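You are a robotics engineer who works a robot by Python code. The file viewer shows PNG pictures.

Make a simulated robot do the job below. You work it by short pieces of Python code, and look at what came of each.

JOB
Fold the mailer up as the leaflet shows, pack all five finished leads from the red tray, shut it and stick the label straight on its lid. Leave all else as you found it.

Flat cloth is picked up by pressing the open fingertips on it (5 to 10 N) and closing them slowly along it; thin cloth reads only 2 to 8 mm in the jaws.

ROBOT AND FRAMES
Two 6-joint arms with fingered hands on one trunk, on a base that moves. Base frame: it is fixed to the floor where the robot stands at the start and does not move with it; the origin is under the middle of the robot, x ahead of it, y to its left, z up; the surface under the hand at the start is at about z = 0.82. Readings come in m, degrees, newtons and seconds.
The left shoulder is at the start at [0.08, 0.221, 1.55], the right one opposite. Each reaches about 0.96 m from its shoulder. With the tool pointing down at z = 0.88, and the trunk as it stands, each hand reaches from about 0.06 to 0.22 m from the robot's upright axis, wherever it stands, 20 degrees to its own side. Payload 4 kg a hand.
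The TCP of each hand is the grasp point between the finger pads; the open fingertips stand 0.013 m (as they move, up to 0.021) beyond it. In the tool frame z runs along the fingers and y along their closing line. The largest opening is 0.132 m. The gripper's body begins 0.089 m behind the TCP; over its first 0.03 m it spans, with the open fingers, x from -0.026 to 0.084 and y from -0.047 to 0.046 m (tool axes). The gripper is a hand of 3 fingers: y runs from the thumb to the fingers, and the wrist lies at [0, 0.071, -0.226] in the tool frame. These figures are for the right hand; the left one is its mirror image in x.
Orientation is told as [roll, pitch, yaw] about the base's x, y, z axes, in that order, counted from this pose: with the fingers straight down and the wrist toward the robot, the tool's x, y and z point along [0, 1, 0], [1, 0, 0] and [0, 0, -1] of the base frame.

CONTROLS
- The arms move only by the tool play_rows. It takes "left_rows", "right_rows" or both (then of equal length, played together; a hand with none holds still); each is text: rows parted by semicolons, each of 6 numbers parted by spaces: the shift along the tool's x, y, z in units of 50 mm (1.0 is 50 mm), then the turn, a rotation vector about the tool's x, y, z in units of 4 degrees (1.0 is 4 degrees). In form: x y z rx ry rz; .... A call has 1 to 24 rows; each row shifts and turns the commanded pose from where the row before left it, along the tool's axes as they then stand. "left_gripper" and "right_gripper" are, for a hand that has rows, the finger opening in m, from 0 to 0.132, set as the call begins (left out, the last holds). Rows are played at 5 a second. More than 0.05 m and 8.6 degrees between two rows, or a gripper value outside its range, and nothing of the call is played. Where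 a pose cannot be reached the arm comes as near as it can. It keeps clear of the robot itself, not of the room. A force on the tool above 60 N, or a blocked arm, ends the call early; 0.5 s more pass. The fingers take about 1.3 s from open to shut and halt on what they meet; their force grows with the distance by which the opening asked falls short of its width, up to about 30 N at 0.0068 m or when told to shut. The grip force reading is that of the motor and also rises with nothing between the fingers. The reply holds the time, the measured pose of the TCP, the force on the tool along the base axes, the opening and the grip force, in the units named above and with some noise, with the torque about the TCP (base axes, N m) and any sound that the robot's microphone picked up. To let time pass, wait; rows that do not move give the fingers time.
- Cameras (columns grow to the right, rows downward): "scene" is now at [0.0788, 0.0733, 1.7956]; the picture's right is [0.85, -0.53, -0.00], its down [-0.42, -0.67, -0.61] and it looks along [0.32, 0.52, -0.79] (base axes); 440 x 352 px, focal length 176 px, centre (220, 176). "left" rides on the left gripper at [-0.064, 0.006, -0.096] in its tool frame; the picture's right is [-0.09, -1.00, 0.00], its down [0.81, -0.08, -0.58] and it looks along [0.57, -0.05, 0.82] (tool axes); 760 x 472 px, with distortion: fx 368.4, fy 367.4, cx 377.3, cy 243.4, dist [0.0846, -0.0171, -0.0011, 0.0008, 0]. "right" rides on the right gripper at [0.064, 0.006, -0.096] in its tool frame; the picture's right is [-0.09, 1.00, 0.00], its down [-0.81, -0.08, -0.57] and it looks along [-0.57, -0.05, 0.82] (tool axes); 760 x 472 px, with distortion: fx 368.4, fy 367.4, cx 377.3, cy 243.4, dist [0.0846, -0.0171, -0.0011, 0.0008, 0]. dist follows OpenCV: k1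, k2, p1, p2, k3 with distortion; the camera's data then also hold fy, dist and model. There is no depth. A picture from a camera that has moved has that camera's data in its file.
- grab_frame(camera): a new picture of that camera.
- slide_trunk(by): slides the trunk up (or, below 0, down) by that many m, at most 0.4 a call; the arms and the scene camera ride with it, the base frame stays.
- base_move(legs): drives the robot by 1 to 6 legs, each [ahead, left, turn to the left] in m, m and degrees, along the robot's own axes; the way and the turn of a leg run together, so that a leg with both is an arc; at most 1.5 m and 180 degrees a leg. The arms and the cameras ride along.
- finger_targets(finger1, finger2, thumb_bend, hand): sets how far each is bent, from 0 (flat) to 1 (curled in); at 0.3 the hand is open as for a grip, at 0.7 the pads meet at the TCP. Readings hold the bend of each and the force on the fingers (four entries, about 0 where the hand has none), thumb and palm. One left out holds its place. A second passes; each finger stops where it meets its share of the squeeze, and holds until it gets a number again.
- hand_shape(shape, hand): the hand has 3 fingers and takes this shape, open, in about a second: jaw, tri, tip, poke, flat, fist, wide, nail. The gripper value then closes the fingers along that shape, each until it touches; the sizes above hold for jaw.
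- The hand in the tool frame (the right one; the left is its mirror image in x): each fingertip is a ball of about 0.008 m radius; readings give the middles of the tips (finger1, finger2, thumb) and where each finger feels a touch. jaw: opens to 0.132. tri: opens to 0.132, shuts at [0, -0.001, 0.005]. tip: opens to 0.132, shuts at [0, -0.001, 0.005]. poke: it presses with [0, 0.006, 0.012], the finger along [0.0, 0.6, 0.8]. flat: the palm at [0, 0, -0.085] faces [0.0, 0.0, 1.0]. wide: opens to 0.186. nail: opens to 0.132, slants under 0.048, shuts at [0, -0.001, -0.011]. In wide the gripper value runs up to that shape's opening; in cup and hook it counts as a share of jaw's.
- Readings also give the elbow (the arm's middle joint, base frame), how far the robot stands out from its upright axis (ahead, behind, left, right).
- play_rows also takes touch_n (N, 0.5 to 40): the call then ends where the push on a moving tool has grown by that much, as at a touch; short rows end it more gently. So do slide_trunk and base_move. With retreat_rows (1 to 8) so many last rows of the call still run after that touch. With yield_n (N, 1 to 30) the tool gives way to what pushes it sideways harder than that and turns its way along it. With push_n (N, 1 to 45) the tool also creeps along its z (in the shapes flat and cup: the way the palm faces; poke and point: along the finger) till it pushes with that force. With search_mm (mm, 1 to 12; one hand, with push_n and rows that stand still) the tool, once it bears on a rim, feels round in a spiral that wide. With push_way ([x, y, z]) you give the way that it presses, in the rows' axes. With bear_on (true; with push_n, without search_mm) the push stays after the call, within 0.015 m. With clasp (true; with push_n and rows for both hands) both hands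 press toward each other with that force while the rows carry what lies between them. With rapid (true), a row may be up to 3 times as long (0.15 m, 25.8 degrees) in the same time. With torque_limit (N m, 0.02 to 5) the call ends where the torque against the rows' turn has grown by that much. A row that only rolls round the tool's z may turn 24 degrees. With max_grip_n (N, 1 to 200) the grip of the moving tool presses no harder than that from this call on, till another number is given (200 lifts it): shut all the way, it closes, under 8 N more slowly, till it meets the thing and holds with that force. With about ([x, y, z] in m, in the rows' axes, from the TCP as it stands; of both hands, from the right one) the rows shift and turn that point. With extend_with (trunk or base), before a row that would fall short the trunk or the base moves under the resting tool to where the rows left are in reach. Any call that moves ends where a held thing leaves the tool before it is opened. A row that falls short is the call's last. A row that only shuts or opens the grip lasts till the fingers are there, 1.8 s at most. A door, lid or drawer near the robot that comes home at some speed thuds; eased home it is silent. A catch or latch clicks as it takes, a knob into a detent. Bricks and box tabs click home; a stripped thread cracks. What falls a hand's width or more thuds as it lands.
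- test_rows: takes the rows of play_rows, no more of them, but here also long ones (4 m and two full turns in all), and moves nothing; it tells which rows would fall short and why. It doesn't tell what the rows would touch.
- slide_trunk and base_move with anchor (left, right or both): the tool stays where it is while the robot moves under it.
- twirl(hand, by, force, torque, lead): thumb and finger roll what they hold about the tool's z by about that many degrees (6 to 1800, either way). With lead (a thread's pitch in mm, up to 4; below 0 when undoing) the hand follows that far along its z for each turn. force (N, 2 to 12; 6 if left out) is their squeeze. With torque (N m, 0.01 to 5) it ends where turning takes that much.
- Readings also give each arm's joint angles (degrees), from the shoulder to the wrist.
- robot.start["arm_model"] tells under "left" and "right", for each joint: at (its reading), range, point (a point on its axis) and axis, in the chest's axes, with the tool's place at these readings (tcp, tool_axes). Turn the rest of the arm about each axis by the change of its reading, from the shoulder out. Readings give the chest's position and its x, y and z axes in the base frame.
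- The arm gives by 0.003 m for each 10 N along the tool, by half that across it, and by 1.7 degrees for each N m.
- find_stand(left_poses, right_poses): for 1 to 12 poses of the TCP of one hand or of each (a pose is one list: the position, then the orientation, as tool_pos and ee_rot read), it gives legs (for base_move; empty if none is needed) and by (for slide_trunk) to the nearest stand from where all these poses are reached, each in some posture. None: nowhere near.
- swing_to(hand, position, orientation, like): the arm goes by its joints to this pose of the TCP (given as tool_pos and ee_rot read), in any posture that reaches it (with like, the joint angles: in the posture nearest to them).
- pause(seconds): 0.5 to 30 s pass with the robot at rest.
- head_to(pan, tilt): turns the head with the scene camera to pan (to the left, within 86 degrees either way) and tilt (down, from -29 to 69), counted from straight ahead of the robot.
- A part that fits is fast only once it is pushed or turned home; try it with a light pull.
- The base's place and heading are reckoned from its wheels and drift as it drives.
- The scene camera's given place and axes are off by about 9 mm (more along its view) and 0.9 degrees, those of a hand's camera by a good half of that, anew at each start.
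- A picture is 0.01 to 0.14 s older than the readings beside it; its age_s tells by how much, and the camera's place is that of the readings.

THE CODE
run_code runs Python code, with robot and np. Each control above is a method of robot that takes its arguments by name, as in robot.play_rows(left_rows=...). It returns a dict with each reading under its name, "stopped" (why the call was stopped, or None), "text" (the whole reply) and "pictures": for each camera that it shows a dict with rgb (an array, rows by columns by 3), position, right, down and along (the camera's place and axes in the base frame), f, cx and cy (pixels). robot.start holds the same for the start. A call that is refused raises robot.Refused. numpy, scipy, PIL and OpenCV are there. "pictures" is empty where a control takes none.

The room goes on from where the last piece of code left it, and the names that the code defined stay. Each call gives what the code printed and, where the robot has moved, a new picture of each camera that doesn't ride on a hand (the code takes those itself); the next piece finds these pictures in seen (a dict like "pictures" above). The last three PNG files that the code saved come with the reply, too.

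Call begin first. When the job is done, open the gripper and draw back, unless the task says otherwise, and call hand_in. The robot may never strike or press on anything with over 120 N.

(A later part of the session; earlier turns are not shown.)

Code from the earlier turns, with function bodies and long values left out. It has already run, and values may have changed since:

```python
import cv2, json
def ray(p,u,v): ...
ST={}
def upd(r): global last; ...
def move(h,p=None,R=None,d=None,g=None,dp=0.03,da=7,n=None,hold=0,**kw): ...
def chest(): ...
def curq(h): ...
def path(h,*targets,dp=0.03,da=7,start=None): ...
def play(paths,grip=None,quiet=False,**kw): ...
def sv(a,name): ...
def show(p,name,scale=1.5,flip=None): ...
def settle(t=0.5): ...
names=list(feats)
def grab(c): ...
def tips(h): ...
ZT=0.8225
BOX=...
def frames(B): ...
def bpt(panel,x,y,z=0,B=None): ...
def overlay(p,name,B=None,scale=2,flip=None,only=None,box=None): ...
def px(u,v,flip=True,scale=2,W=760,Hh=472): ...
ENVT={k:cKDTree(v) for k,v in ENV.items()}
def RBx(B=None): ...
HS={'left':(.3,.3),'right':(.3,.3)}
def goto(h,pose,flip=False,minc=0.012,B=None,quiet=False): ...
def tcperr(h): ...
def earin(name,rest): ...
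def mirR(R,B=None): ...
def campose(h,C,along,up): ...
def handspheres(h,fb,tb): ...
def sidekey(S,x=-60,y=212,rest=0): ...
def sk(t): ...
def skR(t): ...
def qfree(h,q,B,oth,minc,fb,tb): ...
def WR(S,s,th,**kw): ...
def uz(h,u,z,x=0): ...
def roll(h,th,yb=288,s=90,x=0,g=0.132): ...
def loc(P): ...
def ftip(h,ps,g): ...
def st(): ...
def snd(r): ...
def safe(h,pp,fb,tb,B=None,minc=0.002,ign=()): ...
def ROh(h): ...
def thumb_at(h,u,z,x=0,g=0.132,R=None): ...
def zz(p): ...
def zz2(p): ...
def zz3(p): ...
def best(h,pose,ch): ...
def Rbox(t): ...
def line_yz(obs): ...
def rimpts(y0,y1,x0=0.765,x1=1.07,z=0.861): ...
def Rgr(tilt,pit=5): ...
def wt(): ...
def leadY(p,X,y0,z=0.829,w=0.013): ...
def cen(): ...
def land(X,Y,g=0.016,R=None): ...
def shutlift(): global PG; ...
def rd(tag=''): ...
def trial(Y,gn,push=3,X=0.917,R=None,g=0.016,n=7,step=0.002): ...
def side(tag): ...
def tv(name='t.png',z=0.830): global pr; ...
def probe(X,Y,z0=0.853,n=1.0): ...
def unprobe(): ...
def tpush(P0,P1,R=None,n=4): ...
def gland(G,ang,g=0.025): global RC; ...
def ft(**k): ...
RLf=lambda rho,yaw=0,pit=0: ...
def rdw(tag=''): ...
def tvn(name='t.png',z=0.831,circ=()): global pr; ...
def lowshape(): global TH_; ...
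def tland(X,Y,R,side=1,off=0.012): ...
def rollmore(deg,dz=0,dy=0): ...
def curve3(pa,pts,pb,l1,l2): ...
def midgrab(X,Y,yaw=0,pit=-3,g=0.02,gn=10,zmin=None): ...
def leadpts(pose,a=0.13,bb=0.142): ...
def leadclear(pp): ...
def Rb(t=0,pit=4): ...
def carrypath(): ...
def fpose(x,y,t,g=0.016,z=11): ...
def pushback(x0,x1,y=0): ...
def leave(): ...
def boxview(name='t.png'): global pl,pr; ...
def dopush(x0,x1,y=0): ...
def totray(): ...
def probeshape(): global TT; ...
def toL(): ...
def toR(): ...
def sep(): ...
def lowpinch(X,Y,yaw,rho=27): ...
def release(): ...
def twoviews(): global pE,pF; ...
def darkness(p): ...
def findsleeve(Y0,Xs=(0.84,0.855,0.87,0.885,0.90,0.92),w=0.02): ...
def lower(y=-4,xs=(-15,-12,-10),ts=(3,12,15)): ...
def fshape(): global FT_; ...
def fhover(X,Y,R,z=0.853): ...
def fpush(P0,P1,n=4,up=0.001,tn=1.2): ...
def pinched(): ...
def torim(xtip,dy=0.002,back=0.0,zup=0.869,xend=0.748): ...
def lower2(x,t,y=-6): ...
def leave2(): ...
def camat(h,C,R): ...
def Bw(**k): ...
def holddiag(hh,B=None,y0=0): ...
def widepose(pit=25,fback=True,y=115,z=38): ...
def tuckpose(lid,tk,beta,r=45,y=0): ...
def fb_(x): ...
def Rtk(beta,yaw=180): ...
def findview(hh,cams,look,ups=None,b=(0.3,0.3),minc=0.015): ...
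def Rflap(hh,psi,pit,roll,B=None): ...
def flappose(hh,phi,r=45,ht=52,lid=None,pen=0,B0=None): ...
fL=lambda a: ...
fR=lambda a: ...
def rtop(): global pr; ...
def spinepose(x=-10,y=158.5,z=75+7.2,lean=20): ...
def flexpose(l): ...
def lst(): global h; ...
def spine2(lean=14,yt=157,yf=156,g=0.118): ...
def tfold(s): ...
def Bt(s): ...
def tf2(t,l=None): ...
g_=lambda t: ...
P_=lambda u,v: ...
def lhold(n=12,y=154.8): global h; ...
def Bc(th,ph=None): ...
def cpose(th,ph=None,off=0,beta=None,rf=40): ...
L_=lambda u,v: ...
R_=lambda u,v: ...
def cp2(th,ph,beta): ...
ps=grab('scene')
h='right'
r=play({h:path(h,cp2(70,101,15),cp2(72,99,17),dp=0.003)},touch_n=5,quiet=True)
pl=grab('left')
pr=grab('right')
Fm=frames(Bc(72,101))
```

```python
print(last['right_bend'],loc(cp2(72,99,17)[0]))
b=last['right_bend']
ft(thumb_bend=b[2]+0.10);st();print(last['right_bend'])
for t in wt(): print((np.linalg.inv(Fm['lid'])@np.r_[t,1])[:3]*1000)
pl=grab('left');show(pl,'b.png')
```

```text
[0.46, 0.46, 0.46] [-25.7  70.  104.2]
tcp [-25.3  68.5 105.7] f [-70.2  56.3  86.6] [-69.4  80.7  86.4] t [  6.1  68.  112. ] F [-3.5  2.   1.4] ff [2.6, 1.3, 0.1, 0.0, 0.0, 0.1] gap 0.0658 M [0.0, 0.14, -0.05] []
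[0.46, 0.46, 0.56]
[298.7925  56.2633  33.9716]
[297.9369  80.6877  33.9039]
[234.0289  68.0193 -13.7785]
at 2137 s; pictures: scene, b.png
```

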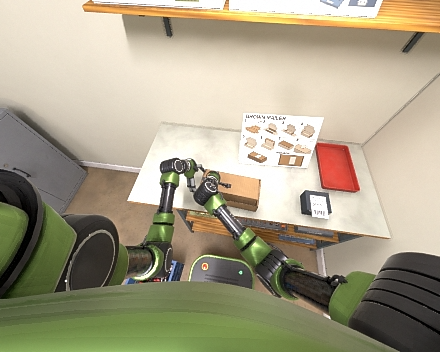

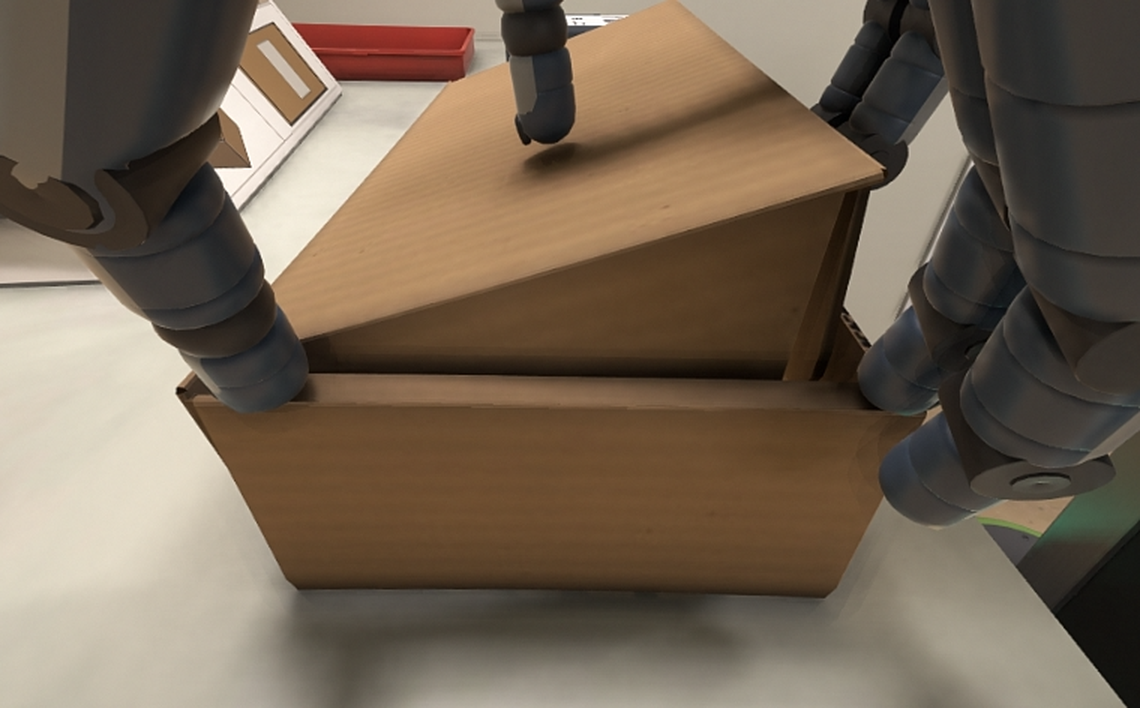

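```python
ft(thumb_bend=0.595);st();print(last['right_bend'])
ft(finger1=0.42,finger2=0.42);st();print(last['right_bend'])
ft(finger1=0.28,finger2=0.28);st();print(last['right_bend'])
for t in wt(): print((np.linalg.inv(Fm['lid'])@np.r_[t,1])[:3]*1000)
pl=grab('left');show(pl,'b.png')
pr=grab('right');overlay(pr,'a.png',Bc(72,90),only=['lid','tuck','front'],scale=1.5)
```

```text
tcp [-25.3  68.5 105.6] f [-70.2  56.3  86.5] [-69.4  80.7  86.3] t [  2.2  67.5 110.3] F [-3.7  0.6  1.8] ff [2.5, 1.3, 0.0, 0.0, 0.1, 0.1] gap 0.0608 M [0.01, 0.12, -0.08] []
[0.46, 0.46, 0.59]
tcp [-23.9  67.7 104.7] f [-74.9  55.9  84.2] [-74.8  79.5  82.7] t [  3.5  66.8 109.6] F [-0.5  0.5  0.3] ff [0.6, 0.4, 0.0, 0.0, 0.1, 0.1] gap 0.0686 M [0.02, 0.04, 0.01] []
[0.42, 0.41, 0.59]
tcp [-23.6  67.7 104.7] f [-93.7  55.6  76.8] [-95.1  80.6  78.3] t [  3.9  66.8 109.6] F [-0.1  0.  -0.6] ff [0.1, 0.0, 0.0, 0.0, 0.1, 0.0] gap 0.0889 M [0.0, 0.0, 0.03] []
[0.28, 0.28, 0.59]
[318.0293  55.5672  50.5263]
[319.9358  80.6231  49.5686]
[235.3932  66.7558 -10.8117]
at 2140 s; pictures: scene, b.png, a.png
```

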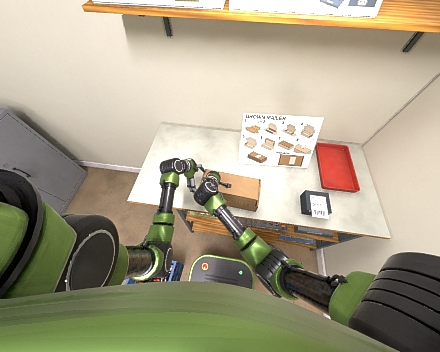

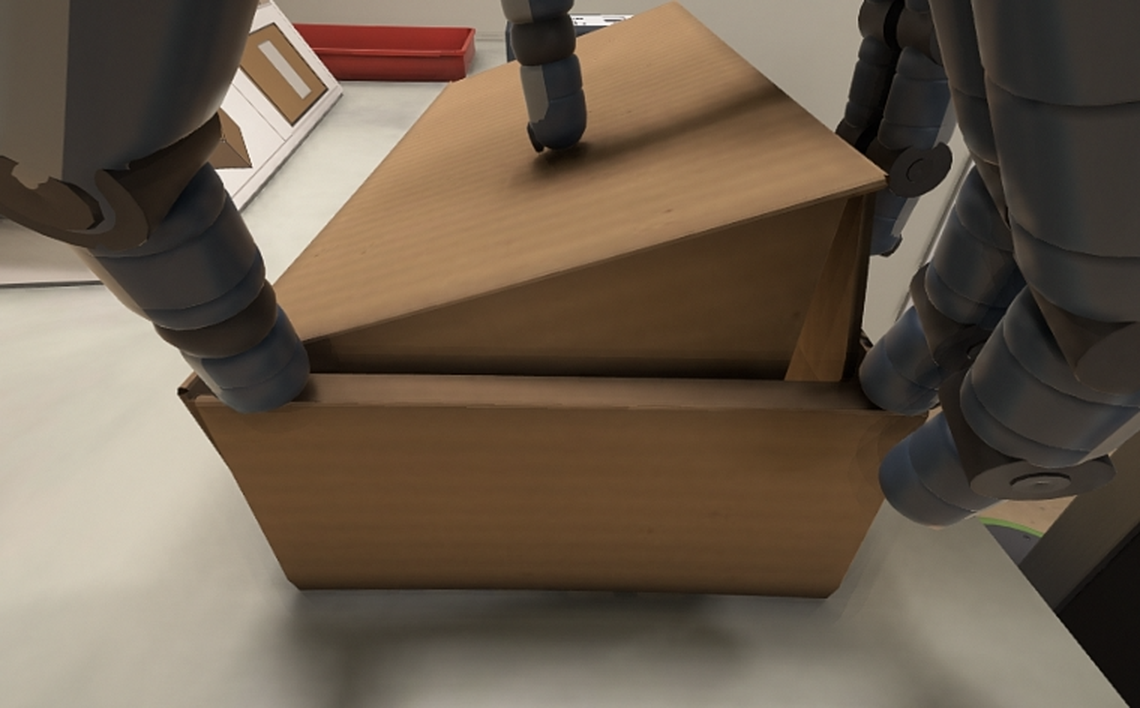

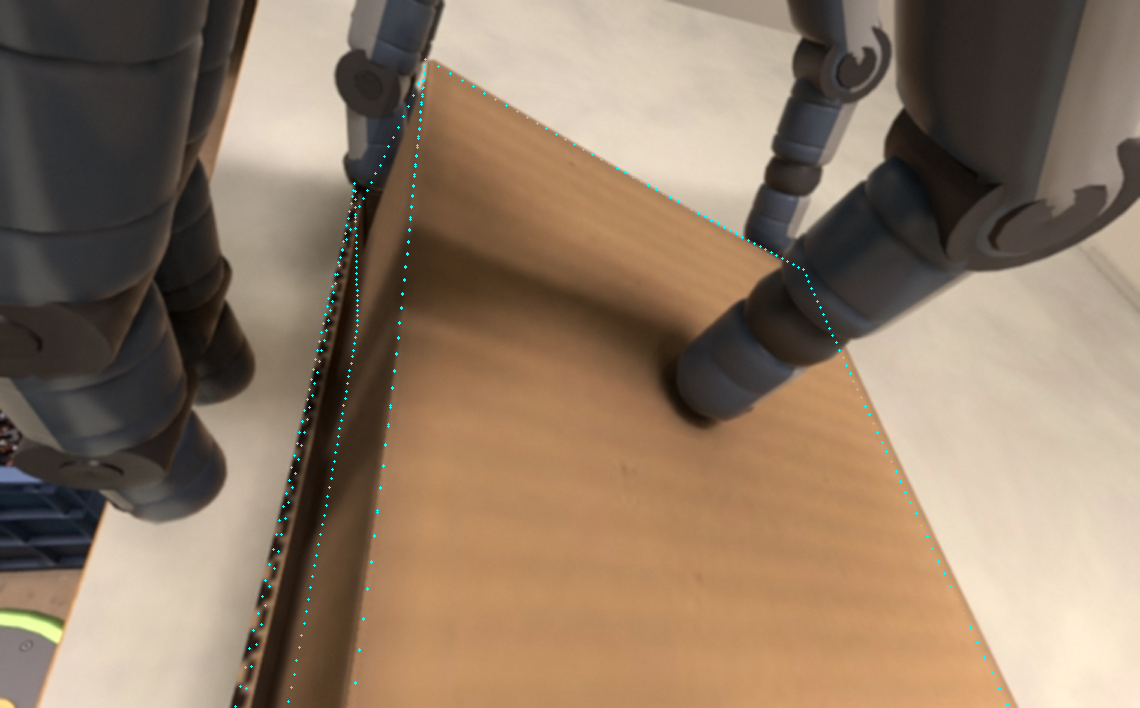

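```python
R0=ST[h][1].copy();tt=np.array(tips(h)[2]);print(tt)
def tp(th,dz=0,dx=0):
    return bpt('lid',235.4+dx,67,-10.3+dz,Bc(th,90))-R0@tt,R0
print(loc(tp(72)[0]),loc(tp(90)[0]))
r=play({h:path(h,tp(75),tp(78),tp(81),dp=0.003)},touch_n=10,quiet=True);print(r['stopped']);st();lst()
pl=grab('left');show(pl,'b.png')
pr=grab('right');overlay(pr,'a.png',Bc(81,90),only=['lid','front'],scale=1.5)
```

```text
[ 0.0008 -0.0277  0.0035]
[-23.8  67.9 104.2] [-31.2  67.9  78.2]
None
tcp [-27.6  67.6  90.3] f [48.3 74.3 84.8] [47.3 49.3 86.1] t [-56.3  70.4  85.3] F [-0.1  0.3  0.8] ff [0.0, 0.0, 0.0, 0.0, 0.8, 0.0] gap 0.0908 M [-0.01, 0.02, 0.0] []
tcp [ -3.3 159.6  82.7] f [ 54.6 130.4  65.2] [ 59.9 153.3  58.8] t [-68.3 174.8  94. ] F [ 0.5  0.5 16.3] ff [0.0, 11.2, 0.0, 0.0, 5.7, 0.0] gap 0.1168 M [-0.19, 0.39, 0.14] []
[None, array([ 62.6, 145.5,  52.6]), array([-74.1, 171.8,  89.3])] [0.35, 0.34, 0.35]
at 2142 s; pictures: scene, b.png, a.png
```

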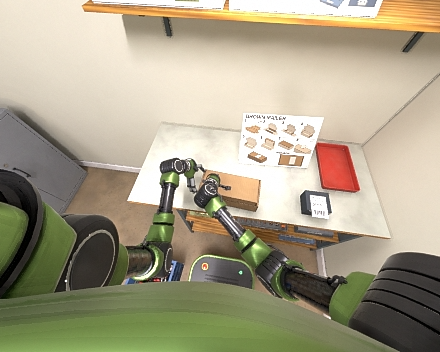

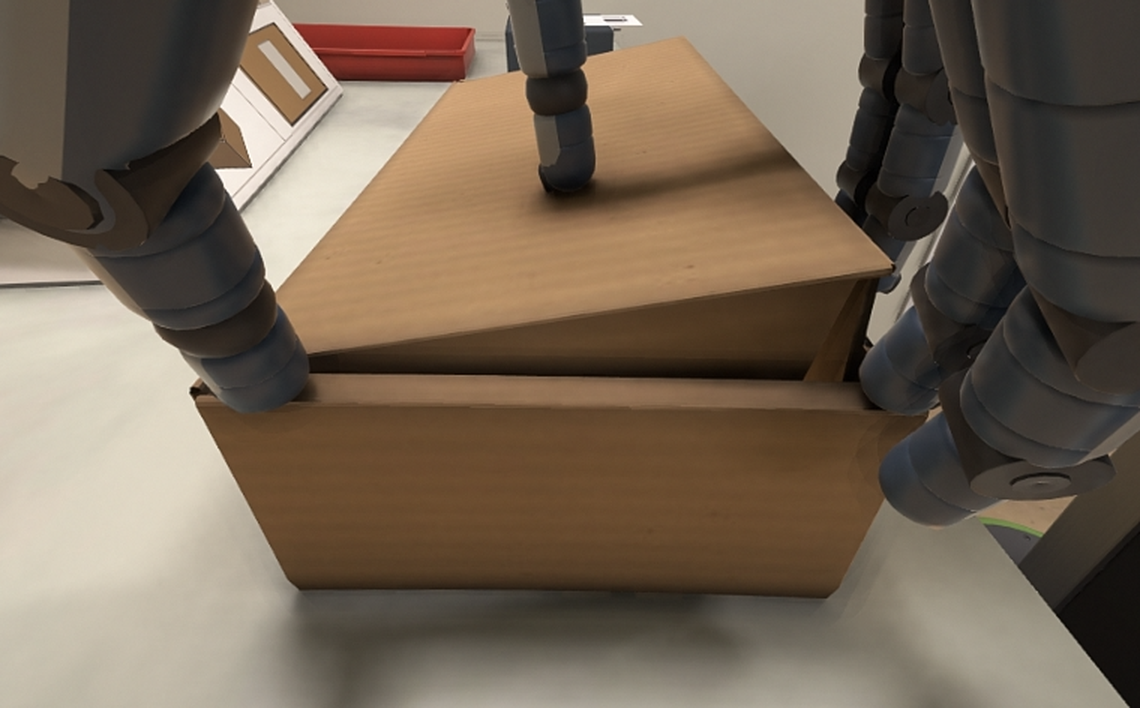

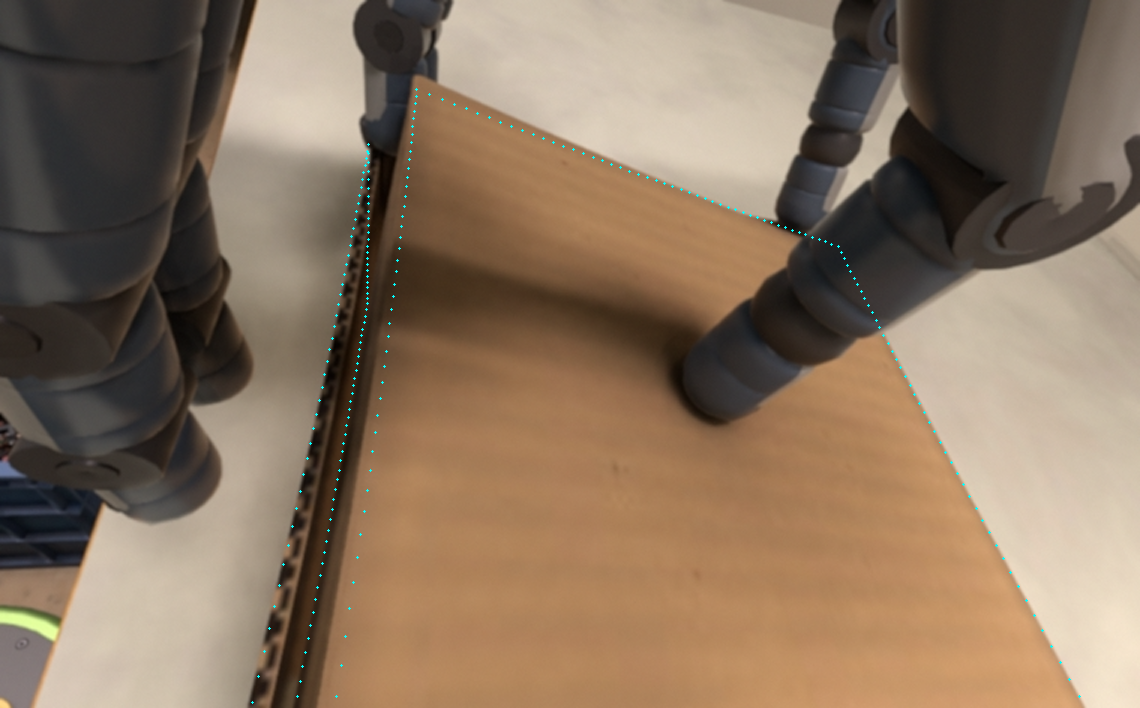

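```python
RT0=R0.copy()
import types
for n_,f_ in list(globals().items()):
    if isinstance(f_,types.FunctionType):
        def names(c):
            s=set(c.co_names)
            for k in c.co_consts:
                if isinstance(k,types.CodeType): s|=names(k)
            return s
        u=names(f_.__code__)&{'R0','tt','tp','Fm','pl','pr','ps','b','r','n','t'}
        if u: print(n_,u)
```

```text
rpy2R {'R0'}
R2rpy {'R0'}
tp {'R0', 'tt'}
lpose {'tp'}
score {'tt'}
sc {'tt'}
tv {'pr'}
tvn {'pr'}
boxview {'pr', 'pl'}
rtop {'pr'}
at 2142 s; pictures: none, as the robot has not moved
```

```python
R0=np.array([[0,1,0],[1,0,0],[0,0,-1]],float).T
upd(last);st();lst()
print(ST['right'][1].round(3),RT0.round(3))
TT0=tt.copy()
def thp(th,dz=0,dx=0,y=67):
    return bpt('lid',235.4+dx,y,-10.3+dz,Bc(th,90))-RT0@TT0,RT0
```

```text
tcp [-27.6  67.6  90.3] f [-97.6  55.5  62.3] [-99.1  80.5  63.7] t [ 1.3 67.1 94.1] F [-0.1  0.3  0.8] ff [0.0, 0.0, 0.0, 0.0, 0.8, 0.0] gap 0.0908 M [-0.01, 0.02, 0.0] []
tcp [ -3.3 159.6  82.7] f [-67.7 174.6  70.8] [-70.7 152.3  79.9] t [ 64.  152.5  79.9] F [ 0.5  0.5 16.3] ff [0.0, 11.2, 0.0, 0.0, 5.7, 0.0] gap 0.1168 M [-0.19, 0.39, 0.14] []
[None, array([-76.1, 155.1,  71.7]), array([ 67.8, 152.1,  72.8])] [0.35, 0.34, 0.35]
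[[-0.077 -0.951  0.298]
 [-0.997  0.075 -0.02 ]
 [-0.003 -0.299 -0.954]] [[-0.077 -0.952  0.297]
 [-0.997  0.075 -0.018]
 [-0.005 -0.297 -0.955]]
at 2142 s; pictures: none, as the robot has not moved
```

```python
h='left'
r=move(h,d=[0,0.001,0.006],dp=0.002,quiet=True);st()
r=move(h,d=RBx(BOX)@[0,0.012,0.012],dp=0.004,quiet=True);st()
r=move(h,d=RBx(BOX)@[0,0.02,0.012],dp=0.008,quiet=True);st()
h='right';st()
pl=grab('left');show(pl,'b.png')
pr=grab('right');overlay(pr,'a.png',Bc(80,90),only=['lid','front'],scale=1.5)
```

```text
tcp [ -5.2 159.8  83.3] f [-69.5 175.1  71.5] [-71.6 152.8  80.5] t [ 62.  152.5  80.5] F [ 0.7 -0.5  4.2] ff [0.1, 3.2, 0.0, 0.0, 0.9, 0.0] gap 0.1168 M [-0.08, 0.14, 0.1] []
tcp [ -3.8 171.4  93.5] f [-69.4 187.4  81.9] [-71.6 164.7  90.7] t [ 65.2 164.   91.3] F [0.  0.1 0. ] ff [0.0, 0.1, 0.0, 0.1, 0.0, 0.1] gap 0.1187 M [-0.03, -0.01, 0.02] []
tcp [ -5.5 190.9 104.5] f [-71.1 206.9  92.9] [-73.3 184.2 101.9] t [ 63.6 183.5 102.1] F [0.  0.1 0. ] ff [0.0, 0.0, 0.1, 0.1, 0.0, 0.0] gap 0.1187 M [0.0, 0.0, -0.01] []
tcp [-27.   69.7  91.1] f [-97.   57.4  63.1] [-98.5  82.4  64.5] t [ 0.5 69.  95.9] F [-0.1 -0.3 -0.9] ff [0.1, 0.0, 0.1, 0.0, 0.1, 0.1] gap 0.0896 M [0.0, 0.05, 0.01] []
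at 2146 s; pictures: scene, b.png, a.png
```

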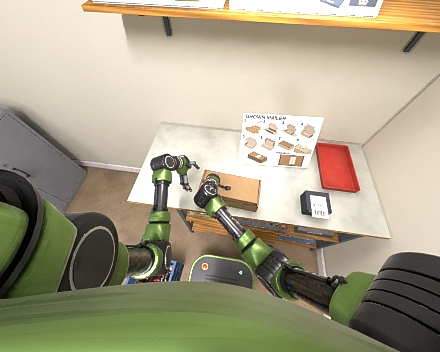

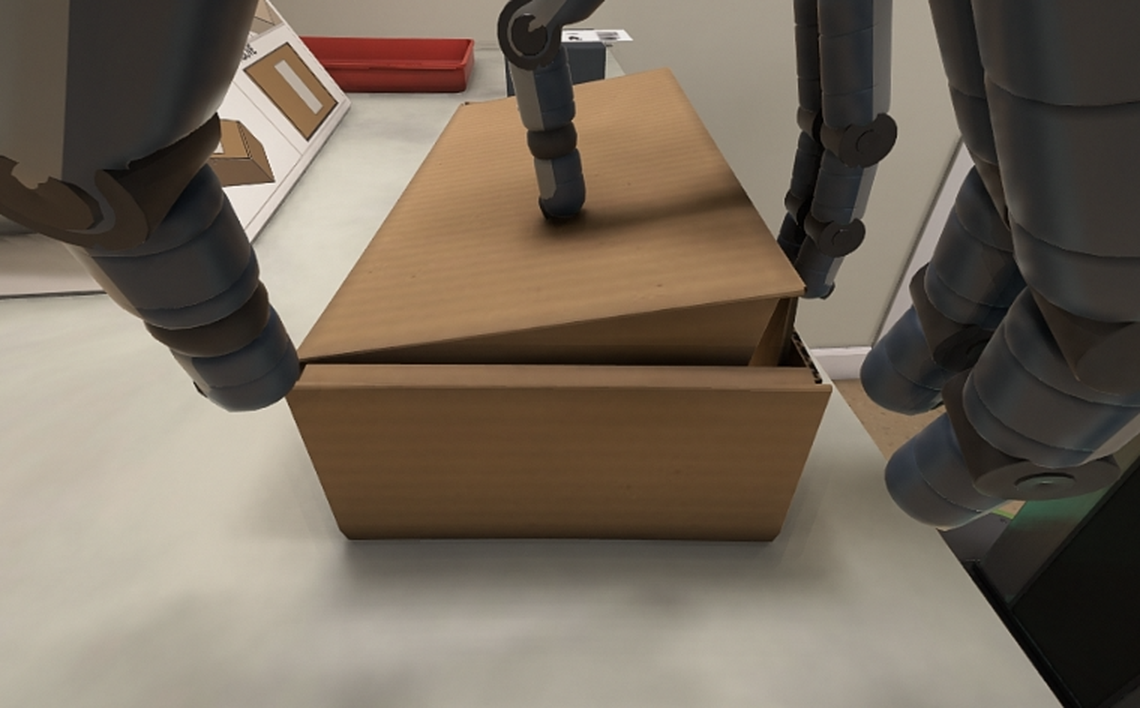

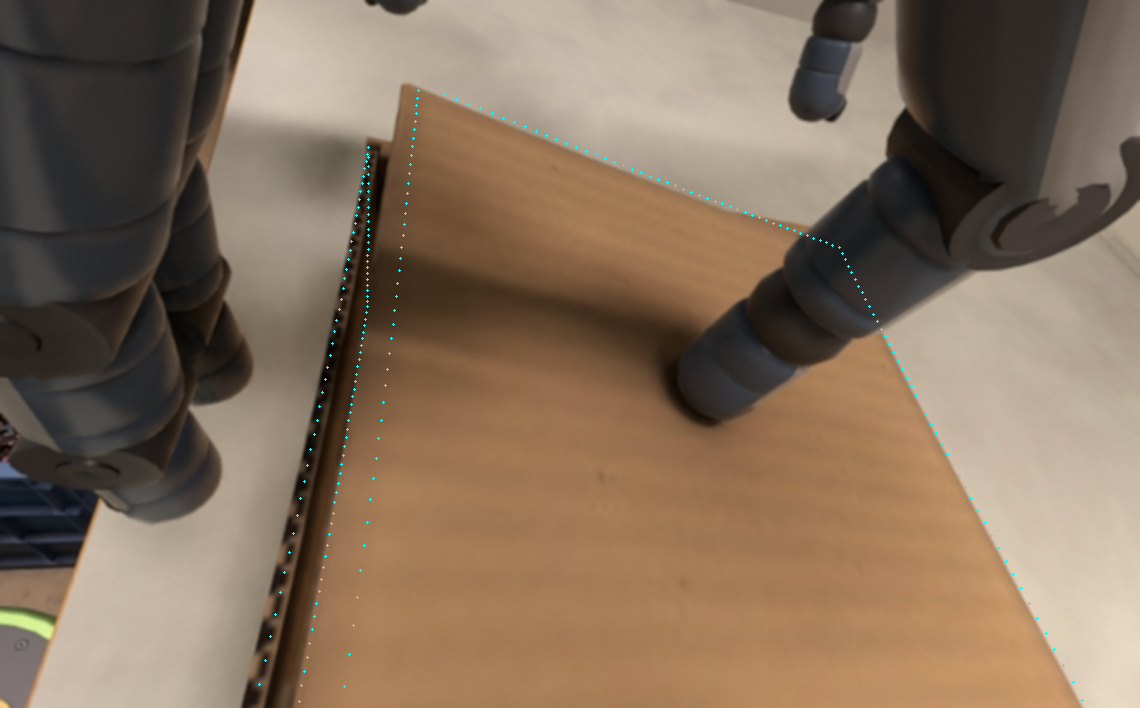

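```python
BOX['back']=89.5
h='right'
r=play({h:path(h,thp(84,dx=-4),thp(87,dx=-4),thp(90,dx=-4),dp=0.002)},touch_n=6,quiet=True);print(r['stopped']);st()
pl=grab('left');show(pl,'b.png')
pr=grab('right');overlay(pr,'a.png',Bc(90,90),only=['lid','front'],scale=1.5)
```

```text
!! stopped in row 9 (right hand): the force on the tool changed by as much as was asked; the commanded pose now lies on the row's line, as far along as the tool got
stopped in row 9 (right hand): the force on the tool changed by as much as was asked; the commanded pose now lies on the row's line, as far along as the tool got
tcp [-34.   66.9  79.4] f [-103.8   54.7   51. ] [-105.4   79.7   52.5] t [-11.7  67.2  86.3] F [-0.4  0.4  0.7] ff [0.0, 0.0, 0.0, 0.0, 0.1, 0.0] gap 0.0846 M [0.0, 0.0, 0.0] []
at 2149 s; pictures: scene, b.png, a.png
```

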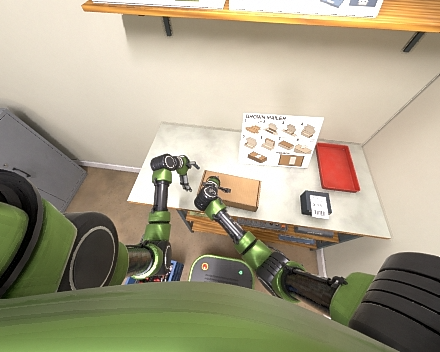

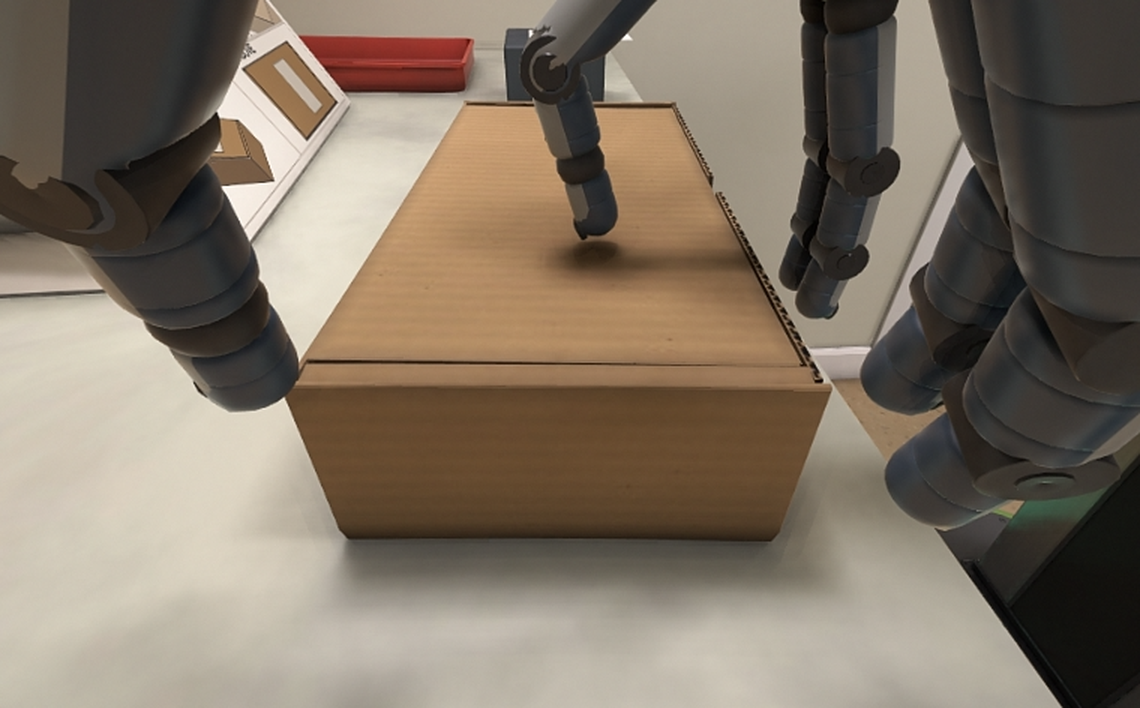

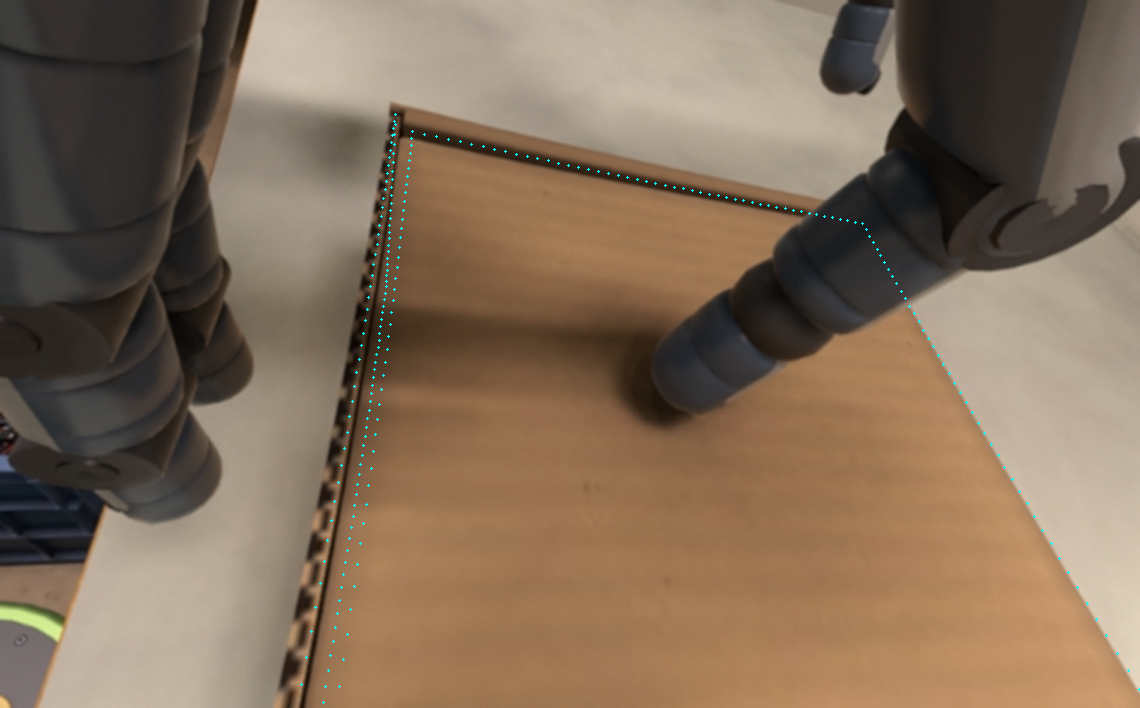

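```python
h='right'
r=move(h,d=[-0.004,0,0.07],dp=0.015,quiet=True);st()
p0=grab('left')
settle(15)
pl=grab('left');show(pl,'b.png')
pr=grab('right');overlay(pr,'a.png',Bc(90,90),only=['lid','front'],scale=1.5)
d=np.abs(pl['rgb'].astype(int)-p0['rgb'].astype(int)).max(2);sv(np.clip(d*4,0,255).astype(np.uint8)[::-1,::-1].copy(),'c.png')
```

```text
tcp [-37.6  65.8 151.3] f [-107.4   53.6  122.8] [-108.9   78.6  124.3] t [-10.6  65.6 155.6] F [ 0.5 -0.1  0.6] ff [0.0, 0.0, 0.1, 0.1, 0.0, 0.1] gap 0.0887 M [-0.01, 0.01, 0.01] []
at 2165 s; pictures: scene, b.png, a.png, c.png
```

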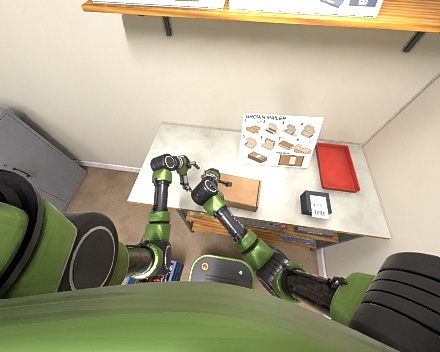

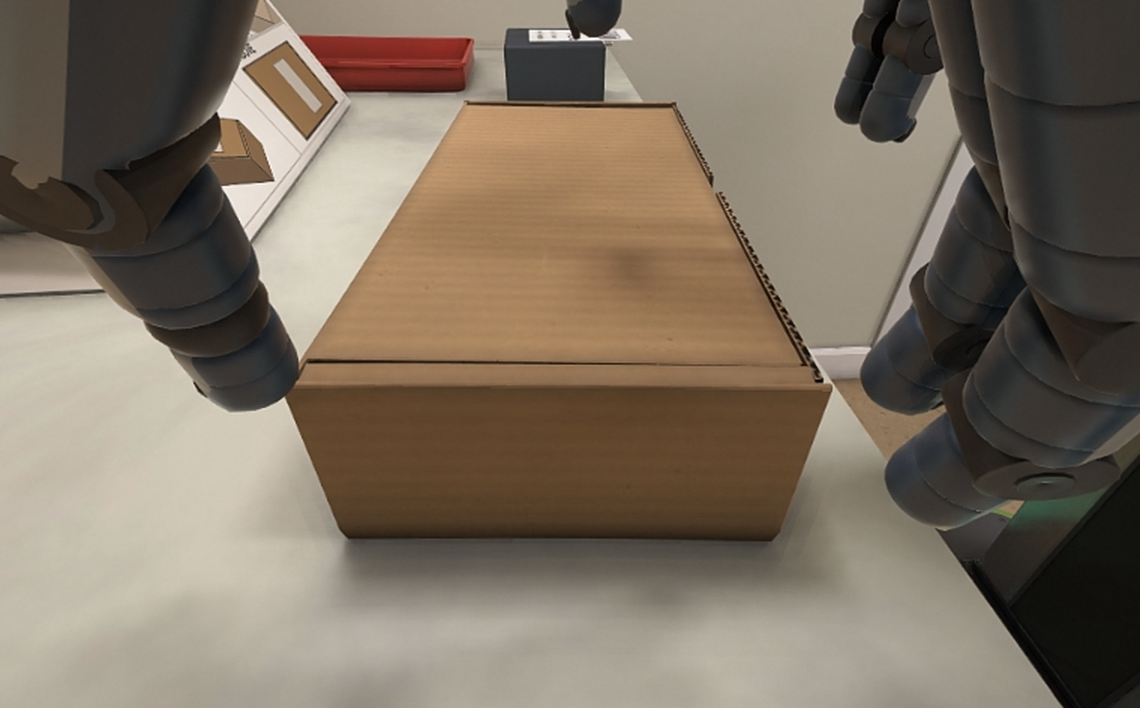

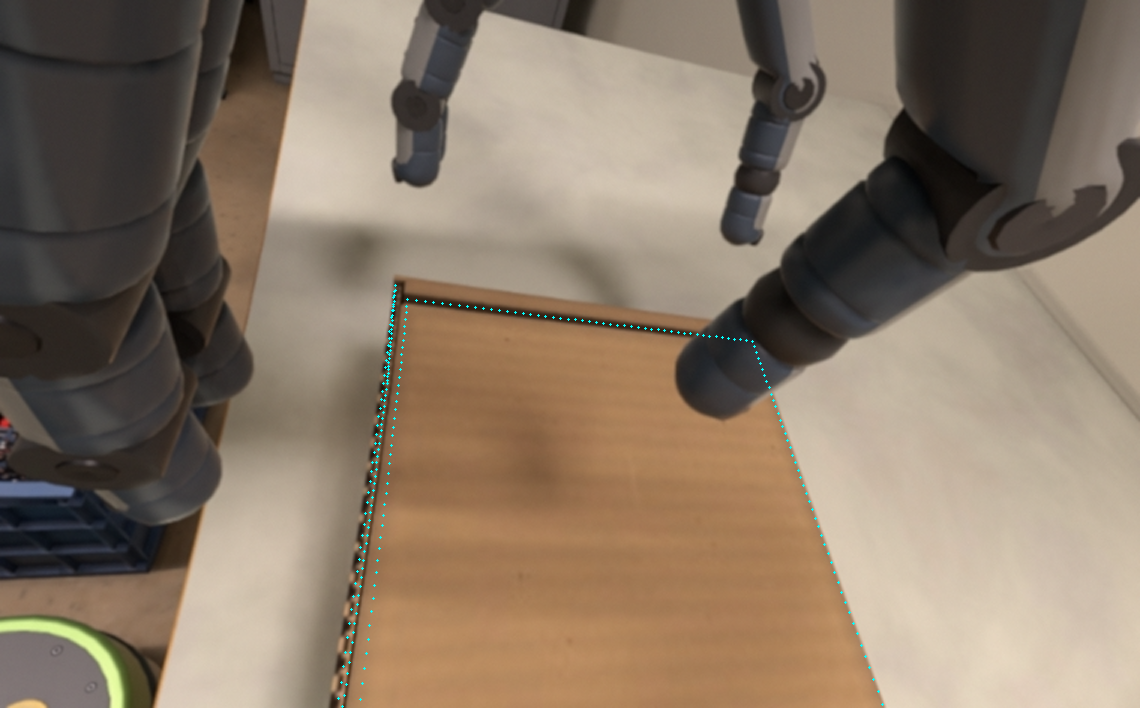

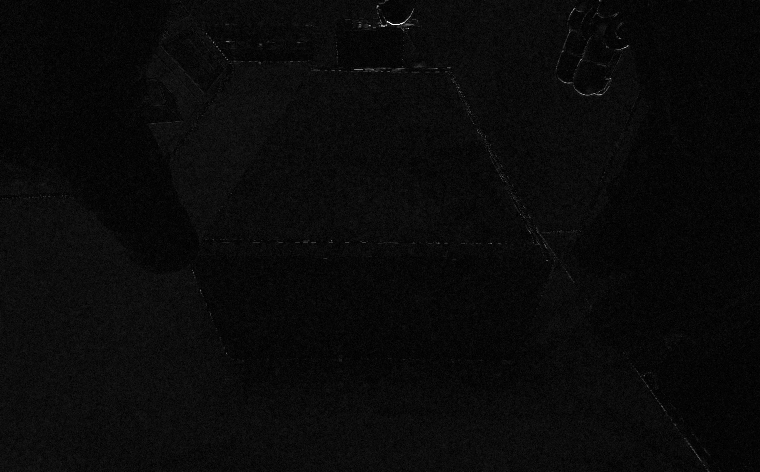

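```python
BOX.update(back=90,lid=90.5,tuck=90,dL=90,dR=90)
print(HS,ST['right'][0],ST['left'][0],curq('right'),curq('left'),chest(),list(ENVT))
h='right'
r=move(h,d=[0,-0.03,0.05],g=0.132,quiet=True);HS['right']=(0.3,0.3) if isinstance(HS['right'],tuple) else HS['right'];st()
```

```text
{'left': (0.34, 0.34), 'right': (0.46, 0.46)} [0.6239 0.4442 0.9743] [0.6648 0.5665 0.9275] [ -50.8    6.    98.1  -47.1  -69.6 -122.5] [ 11.6   0.1 100.4  29.5 -66.  162.4] (array([0.1423, 0.3555, 1.4915]), array([[ 0.9999,  0.0114,  0.0018],
       [-0.0114,  0.9999,  0.0007],
       [-0.0018, -0.0008,  1.    ]])) ['leaflet', 'disp', 'tray']
tcp [-33.1  33.9 203.2] f [-101.9   21.8  176.4] [-102.8   45.7  176.4] t [ 39.2  33.6 222.4] F [-0.9 -0.   0.5] ff [0.1, 0.0, 0.0, 0.0, 0.1, 0.0] gap 0.1319 M [0.01, -0.02, 0.04] []
at 2166 s; pictures: scene
```

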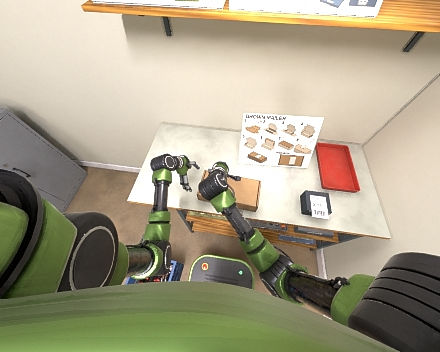

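```python
L=ENVT['leaflet'].data;print(L.min(0),L.max(0));L=ENVT['disp'].data;print(L.min(0),L.max(0))
vs=findview('right',[np.array([0.76,0.09,1.06]),np.array([0.74,0.09,1.08])],[0.93,0.08,0.88],minc=0.03)
for v in vs[:10]: print(round(v[0]),v[1],v[3][0],v[4].round(0))
```

```text
[ 0.868  -0.083   0.8225] [1.078  0.342  1.0825]
[ 0.555 -0.145  0.835] [ 0.695 -0.02   0.897]
64 180 [0.8411 0.0852 0.9779] [ 14.   7.  73.  82. -51.   1.]
62 180 [0.8214 0.0857 0.9981] [ 14.   3.  81.  79. -53.   6.]
59 270 [0.8391 0.0828 0.9761] [ -12.   13.   72.  -93.  -37. -113.]
57 300 [0.8381 0.0832 0.9752] [ -12.   21.   68.  -75.  -58. -109.]
55 300 [0.8184 0.0836 0.9954] [ -13.   17.   77.  -72.  -60. -114.]
52 270 [0.8193 0.0832 0.9963] [ -12.    9.   80.  -87.  -38. -120.]
42 150 [0.841  0.0865 0.9777] [ 19.  14.  71.  63. -73.  -8.]
40 330 [0.8375 0.0842 0.9745] [  -9.   29.   64.  -58.  -75. -100.]
38 150 [0.8212 0.087  0.9979] [ 20.  10.  79.  62. -77.  -5.]
37 330 [0.8178 0.0846 0.9948] [  -9.   25.   73.  -57.  -78. -104.]
at 2166 s; pictures: none, as the robot has not moved
```

```python
v=[v for v in vs if v[1]==270][1]
goto('right',v[3],minc=0.02);settle(0.6)
pr=grab('right');fl=show(pr,'a.png',2);print(fl)
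```

```text
right n 12 min [0.6511 0.0861 0.9952] max [0.8224 0.3909 1.0241]
right p [0.8198 0.084  0.9955] rpy [  38.7   40.3 -177.4] F [-1.   0.3  0.7] gap 0.1319 gf 0.0 ff [0.1, 0.0, 0.1, 0.0, 0.1, 0.0] q [-11.9, 8.4, 0.0, 81.1, -87.1, -37.3, -120.4]
False
at 2171 s; pictures: scene, a.png
```

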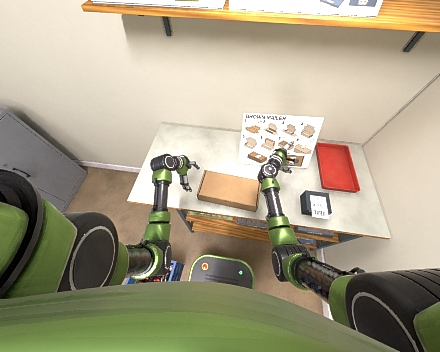

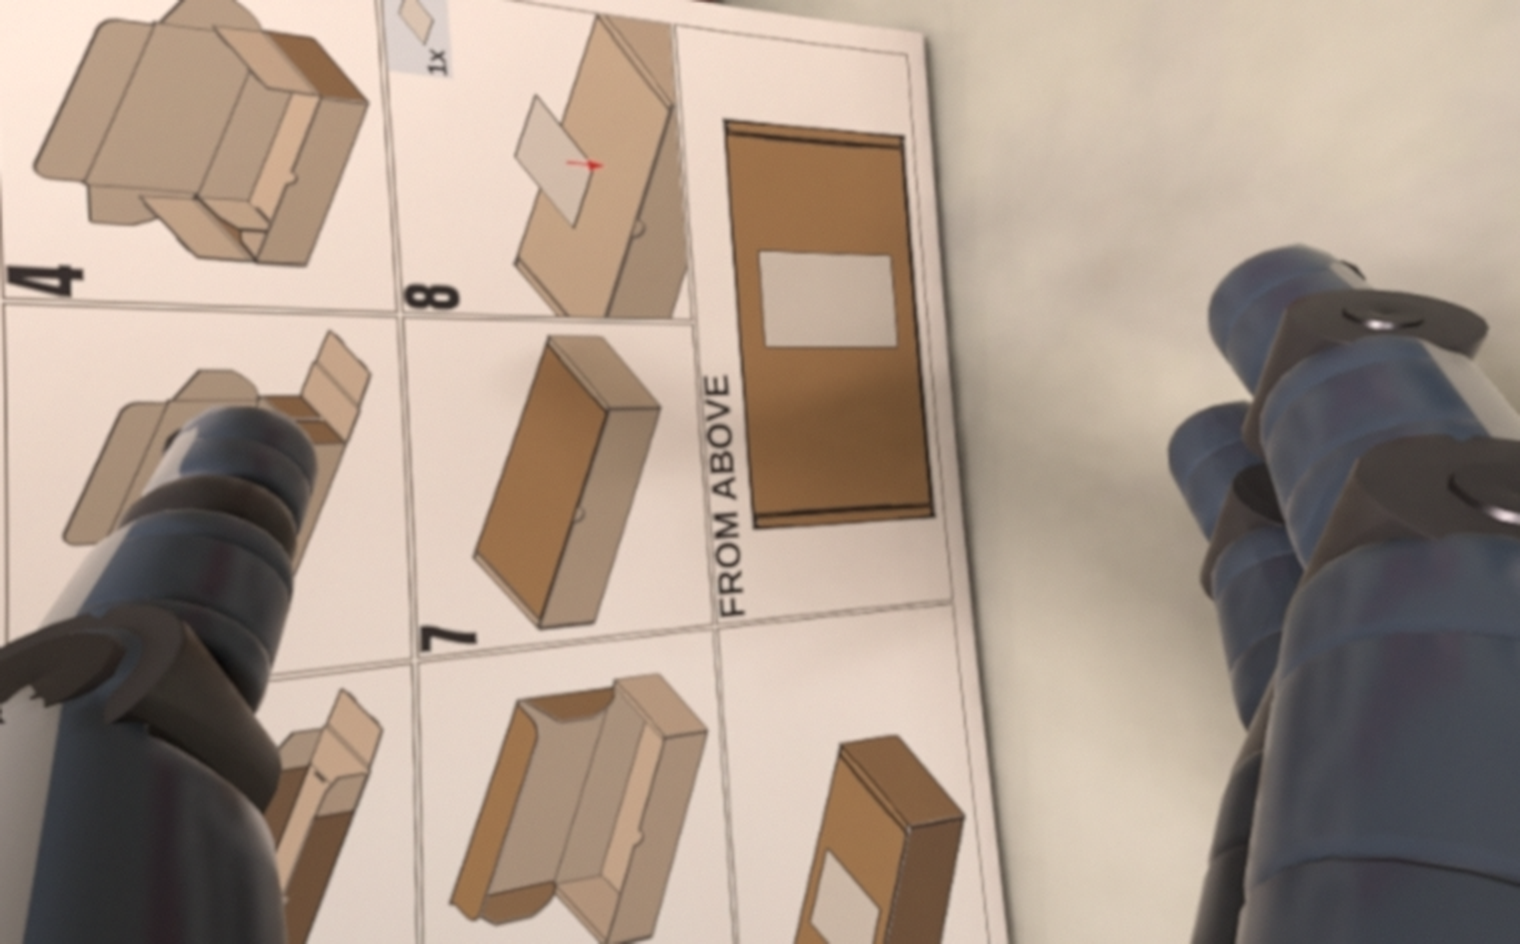

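```python
def und(p,uv):
    o,d=ray(p,*uv);return np.array([d@p['right'],d@p['down']])/(d@p['along'])
c=[und(pr,px(u,v,False)) for u,v in [(725,121),(903,137),(933,516),(756,527)]]
Hm=cv2.getPerspectiveTransform(np.float32(c),np.float32([[77,-158],[-77,-158],[-77,158],[77,158]]))
l=np.float32([und(pr,px(u,v,False)) for u,v in [(759,251),(891,256),(897,346),(766,346)]])
o=cv2.perspectiveTransform(l[None],Hm)[0];print(o,o.mean(0))
# rectified picture of the lower leaflet
O=np.array([0.88,0,ZT]);
a=np.rot90(pr['rgb'],-1);sv(cv2.resize(np.ascontiguousarray(a[190:530,:]),None,fx=3,fy=3,interpolation=cv2.INTER_CUBIC),'a.png')
```

```text
[[ 57.1408 -58.3235]
 [-57.9152 -58.5917]
 [-57.0425  16.1305]
 [ 57.35    16.6169]] [ -0.1167 -21.0419]
at 2171 s; pictures: a.png
```

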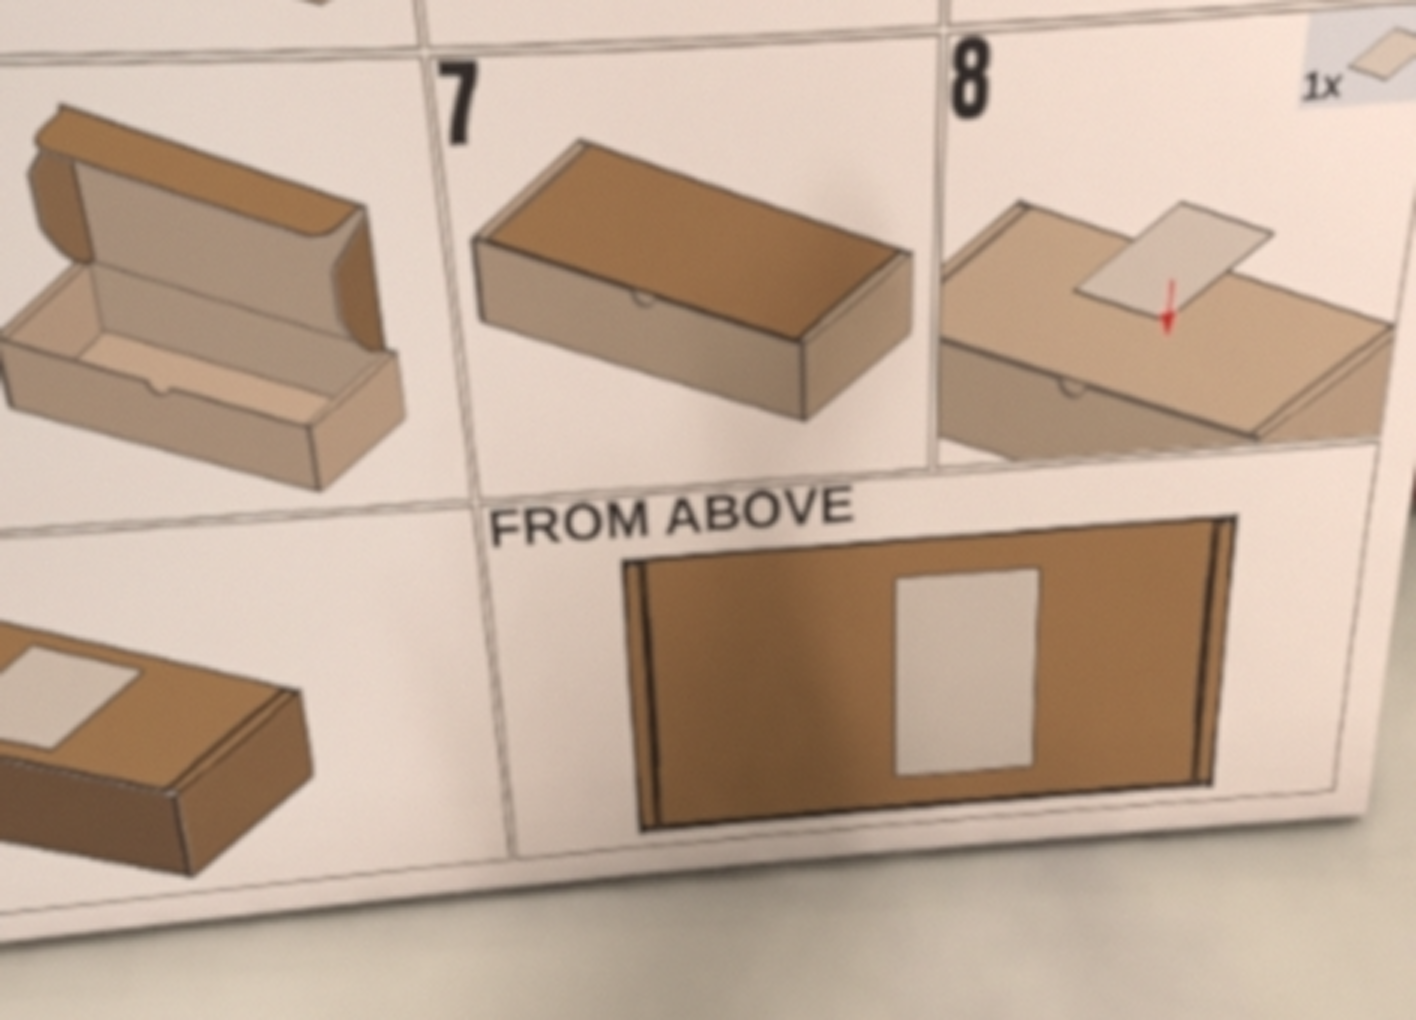

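```python
vs=findview('right',[np.array([0.50,-0.085,1.06]),np.array([0.46,-0.085,1.02]),np.array([0.58,-0.085,1.09])],[0.61,-0.085,0.895],minc=0.03)
for v in vs[:14]: print(round(v[0]),v[1],v[2],v[3][0],v[4].round(0))
```

```text
36 300 [-163.0, -474.0, 197.0] [ 0.5479 -0.0872  0.945 ] [  21.  -27.  111.  -81.  -20. -103.]
33 330 [-123.0, -471.0, 237.0] [ 0.5622 -0.0863  0.9626] [  17.  -10.  114.  -42.  -66. -136.]
31 0 [-163.0, -474.0, 197.0] [ 0.5471 -0.085   0.9441] [  28.  -12.  116.  -28.  -70. -117.]
27 0 [-123.0, -471.0, 237.0] [ 0.5619 -0.085   0.9625] [  22.   -0.  109.  -35.  -88. -124.]
23 300 [-123.0, -471.0, 237.0] [ 0.563  -0.0872  0.9632] [  16.  -20.  115.  -45.  -38. -149.]
21 330 [-43.0, -465.0, 267.0] [ 0.5953 -0.0863  0.9755] [  12.    8.   96.  -46.  -86. -151.]
12 60 [-163.0, -474.0, 197.0] [ 0.5479 -0.0827  0.9451] [  47.    1.  102.    2. -103.  -96.]
11 0 [-43.0, -465.0, 267.0] [ 0.595  -0.085   0.9754] [  16.   18.   84.  -46. -104. -133.]
9 30 [-123.0, -471.0, 237.0] [ 0.5622 -0.0837  0.9627] [  30.    7.  102.  -25. -106. -110.]
3 90 [-163.0, -474.0, 197.0] [ 0.5488 -0.0824  0.9461] [  55.    4.   92.   19. -112.  -80.]
at 2171 s; pictures: none, as the robot has not moved
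```

```python
v=vs[3]
goto('right',v[3],minc=0.025);settle(0.6)
LP1=grab('right');print(show(LP1,'a.png',2))
v=vs[2]
goto('right',v[3],minc=0.025);settle(0.6)
LP2=grab('right');print(show(LP2,'b.png',2))
```

```text
right n 13 min [ 0.5643 -0.0902  0.9597] max [0.8053 0.0527 0.9946]
right p [ 0.5612 -0.0839  0.9633] rpy [ 1.7 -0.1 95.1] F [-0.9  0.9  0.2] gap 0.1319 gf 0.0 ff [0.0, 0.0, 0.0, 0.0, 0.0, 0.0] q [22.6, -0.5, 0.0, 109.2, -35.1, -88.5, -124.4]
True
right n 3 min [ 0.5506 -0.0858  0.9439] max [ 0.5563 -0.0826  0.9508]
right p [ 0.547  -0.085   0.9437] rpy [-14.8   1.3  95.1] F [-1.  -0.1 -0.1] gap 0.1319 gf 0.0 ff [0.0, 0.0, 0.0, 0.0, 0.0, 0.0] q [28.7, -12.1, 0.0, 115.9, -27.3, -69.6, -117.6]
True
at 2177 s; pictures: scene, a.png, b.png
```

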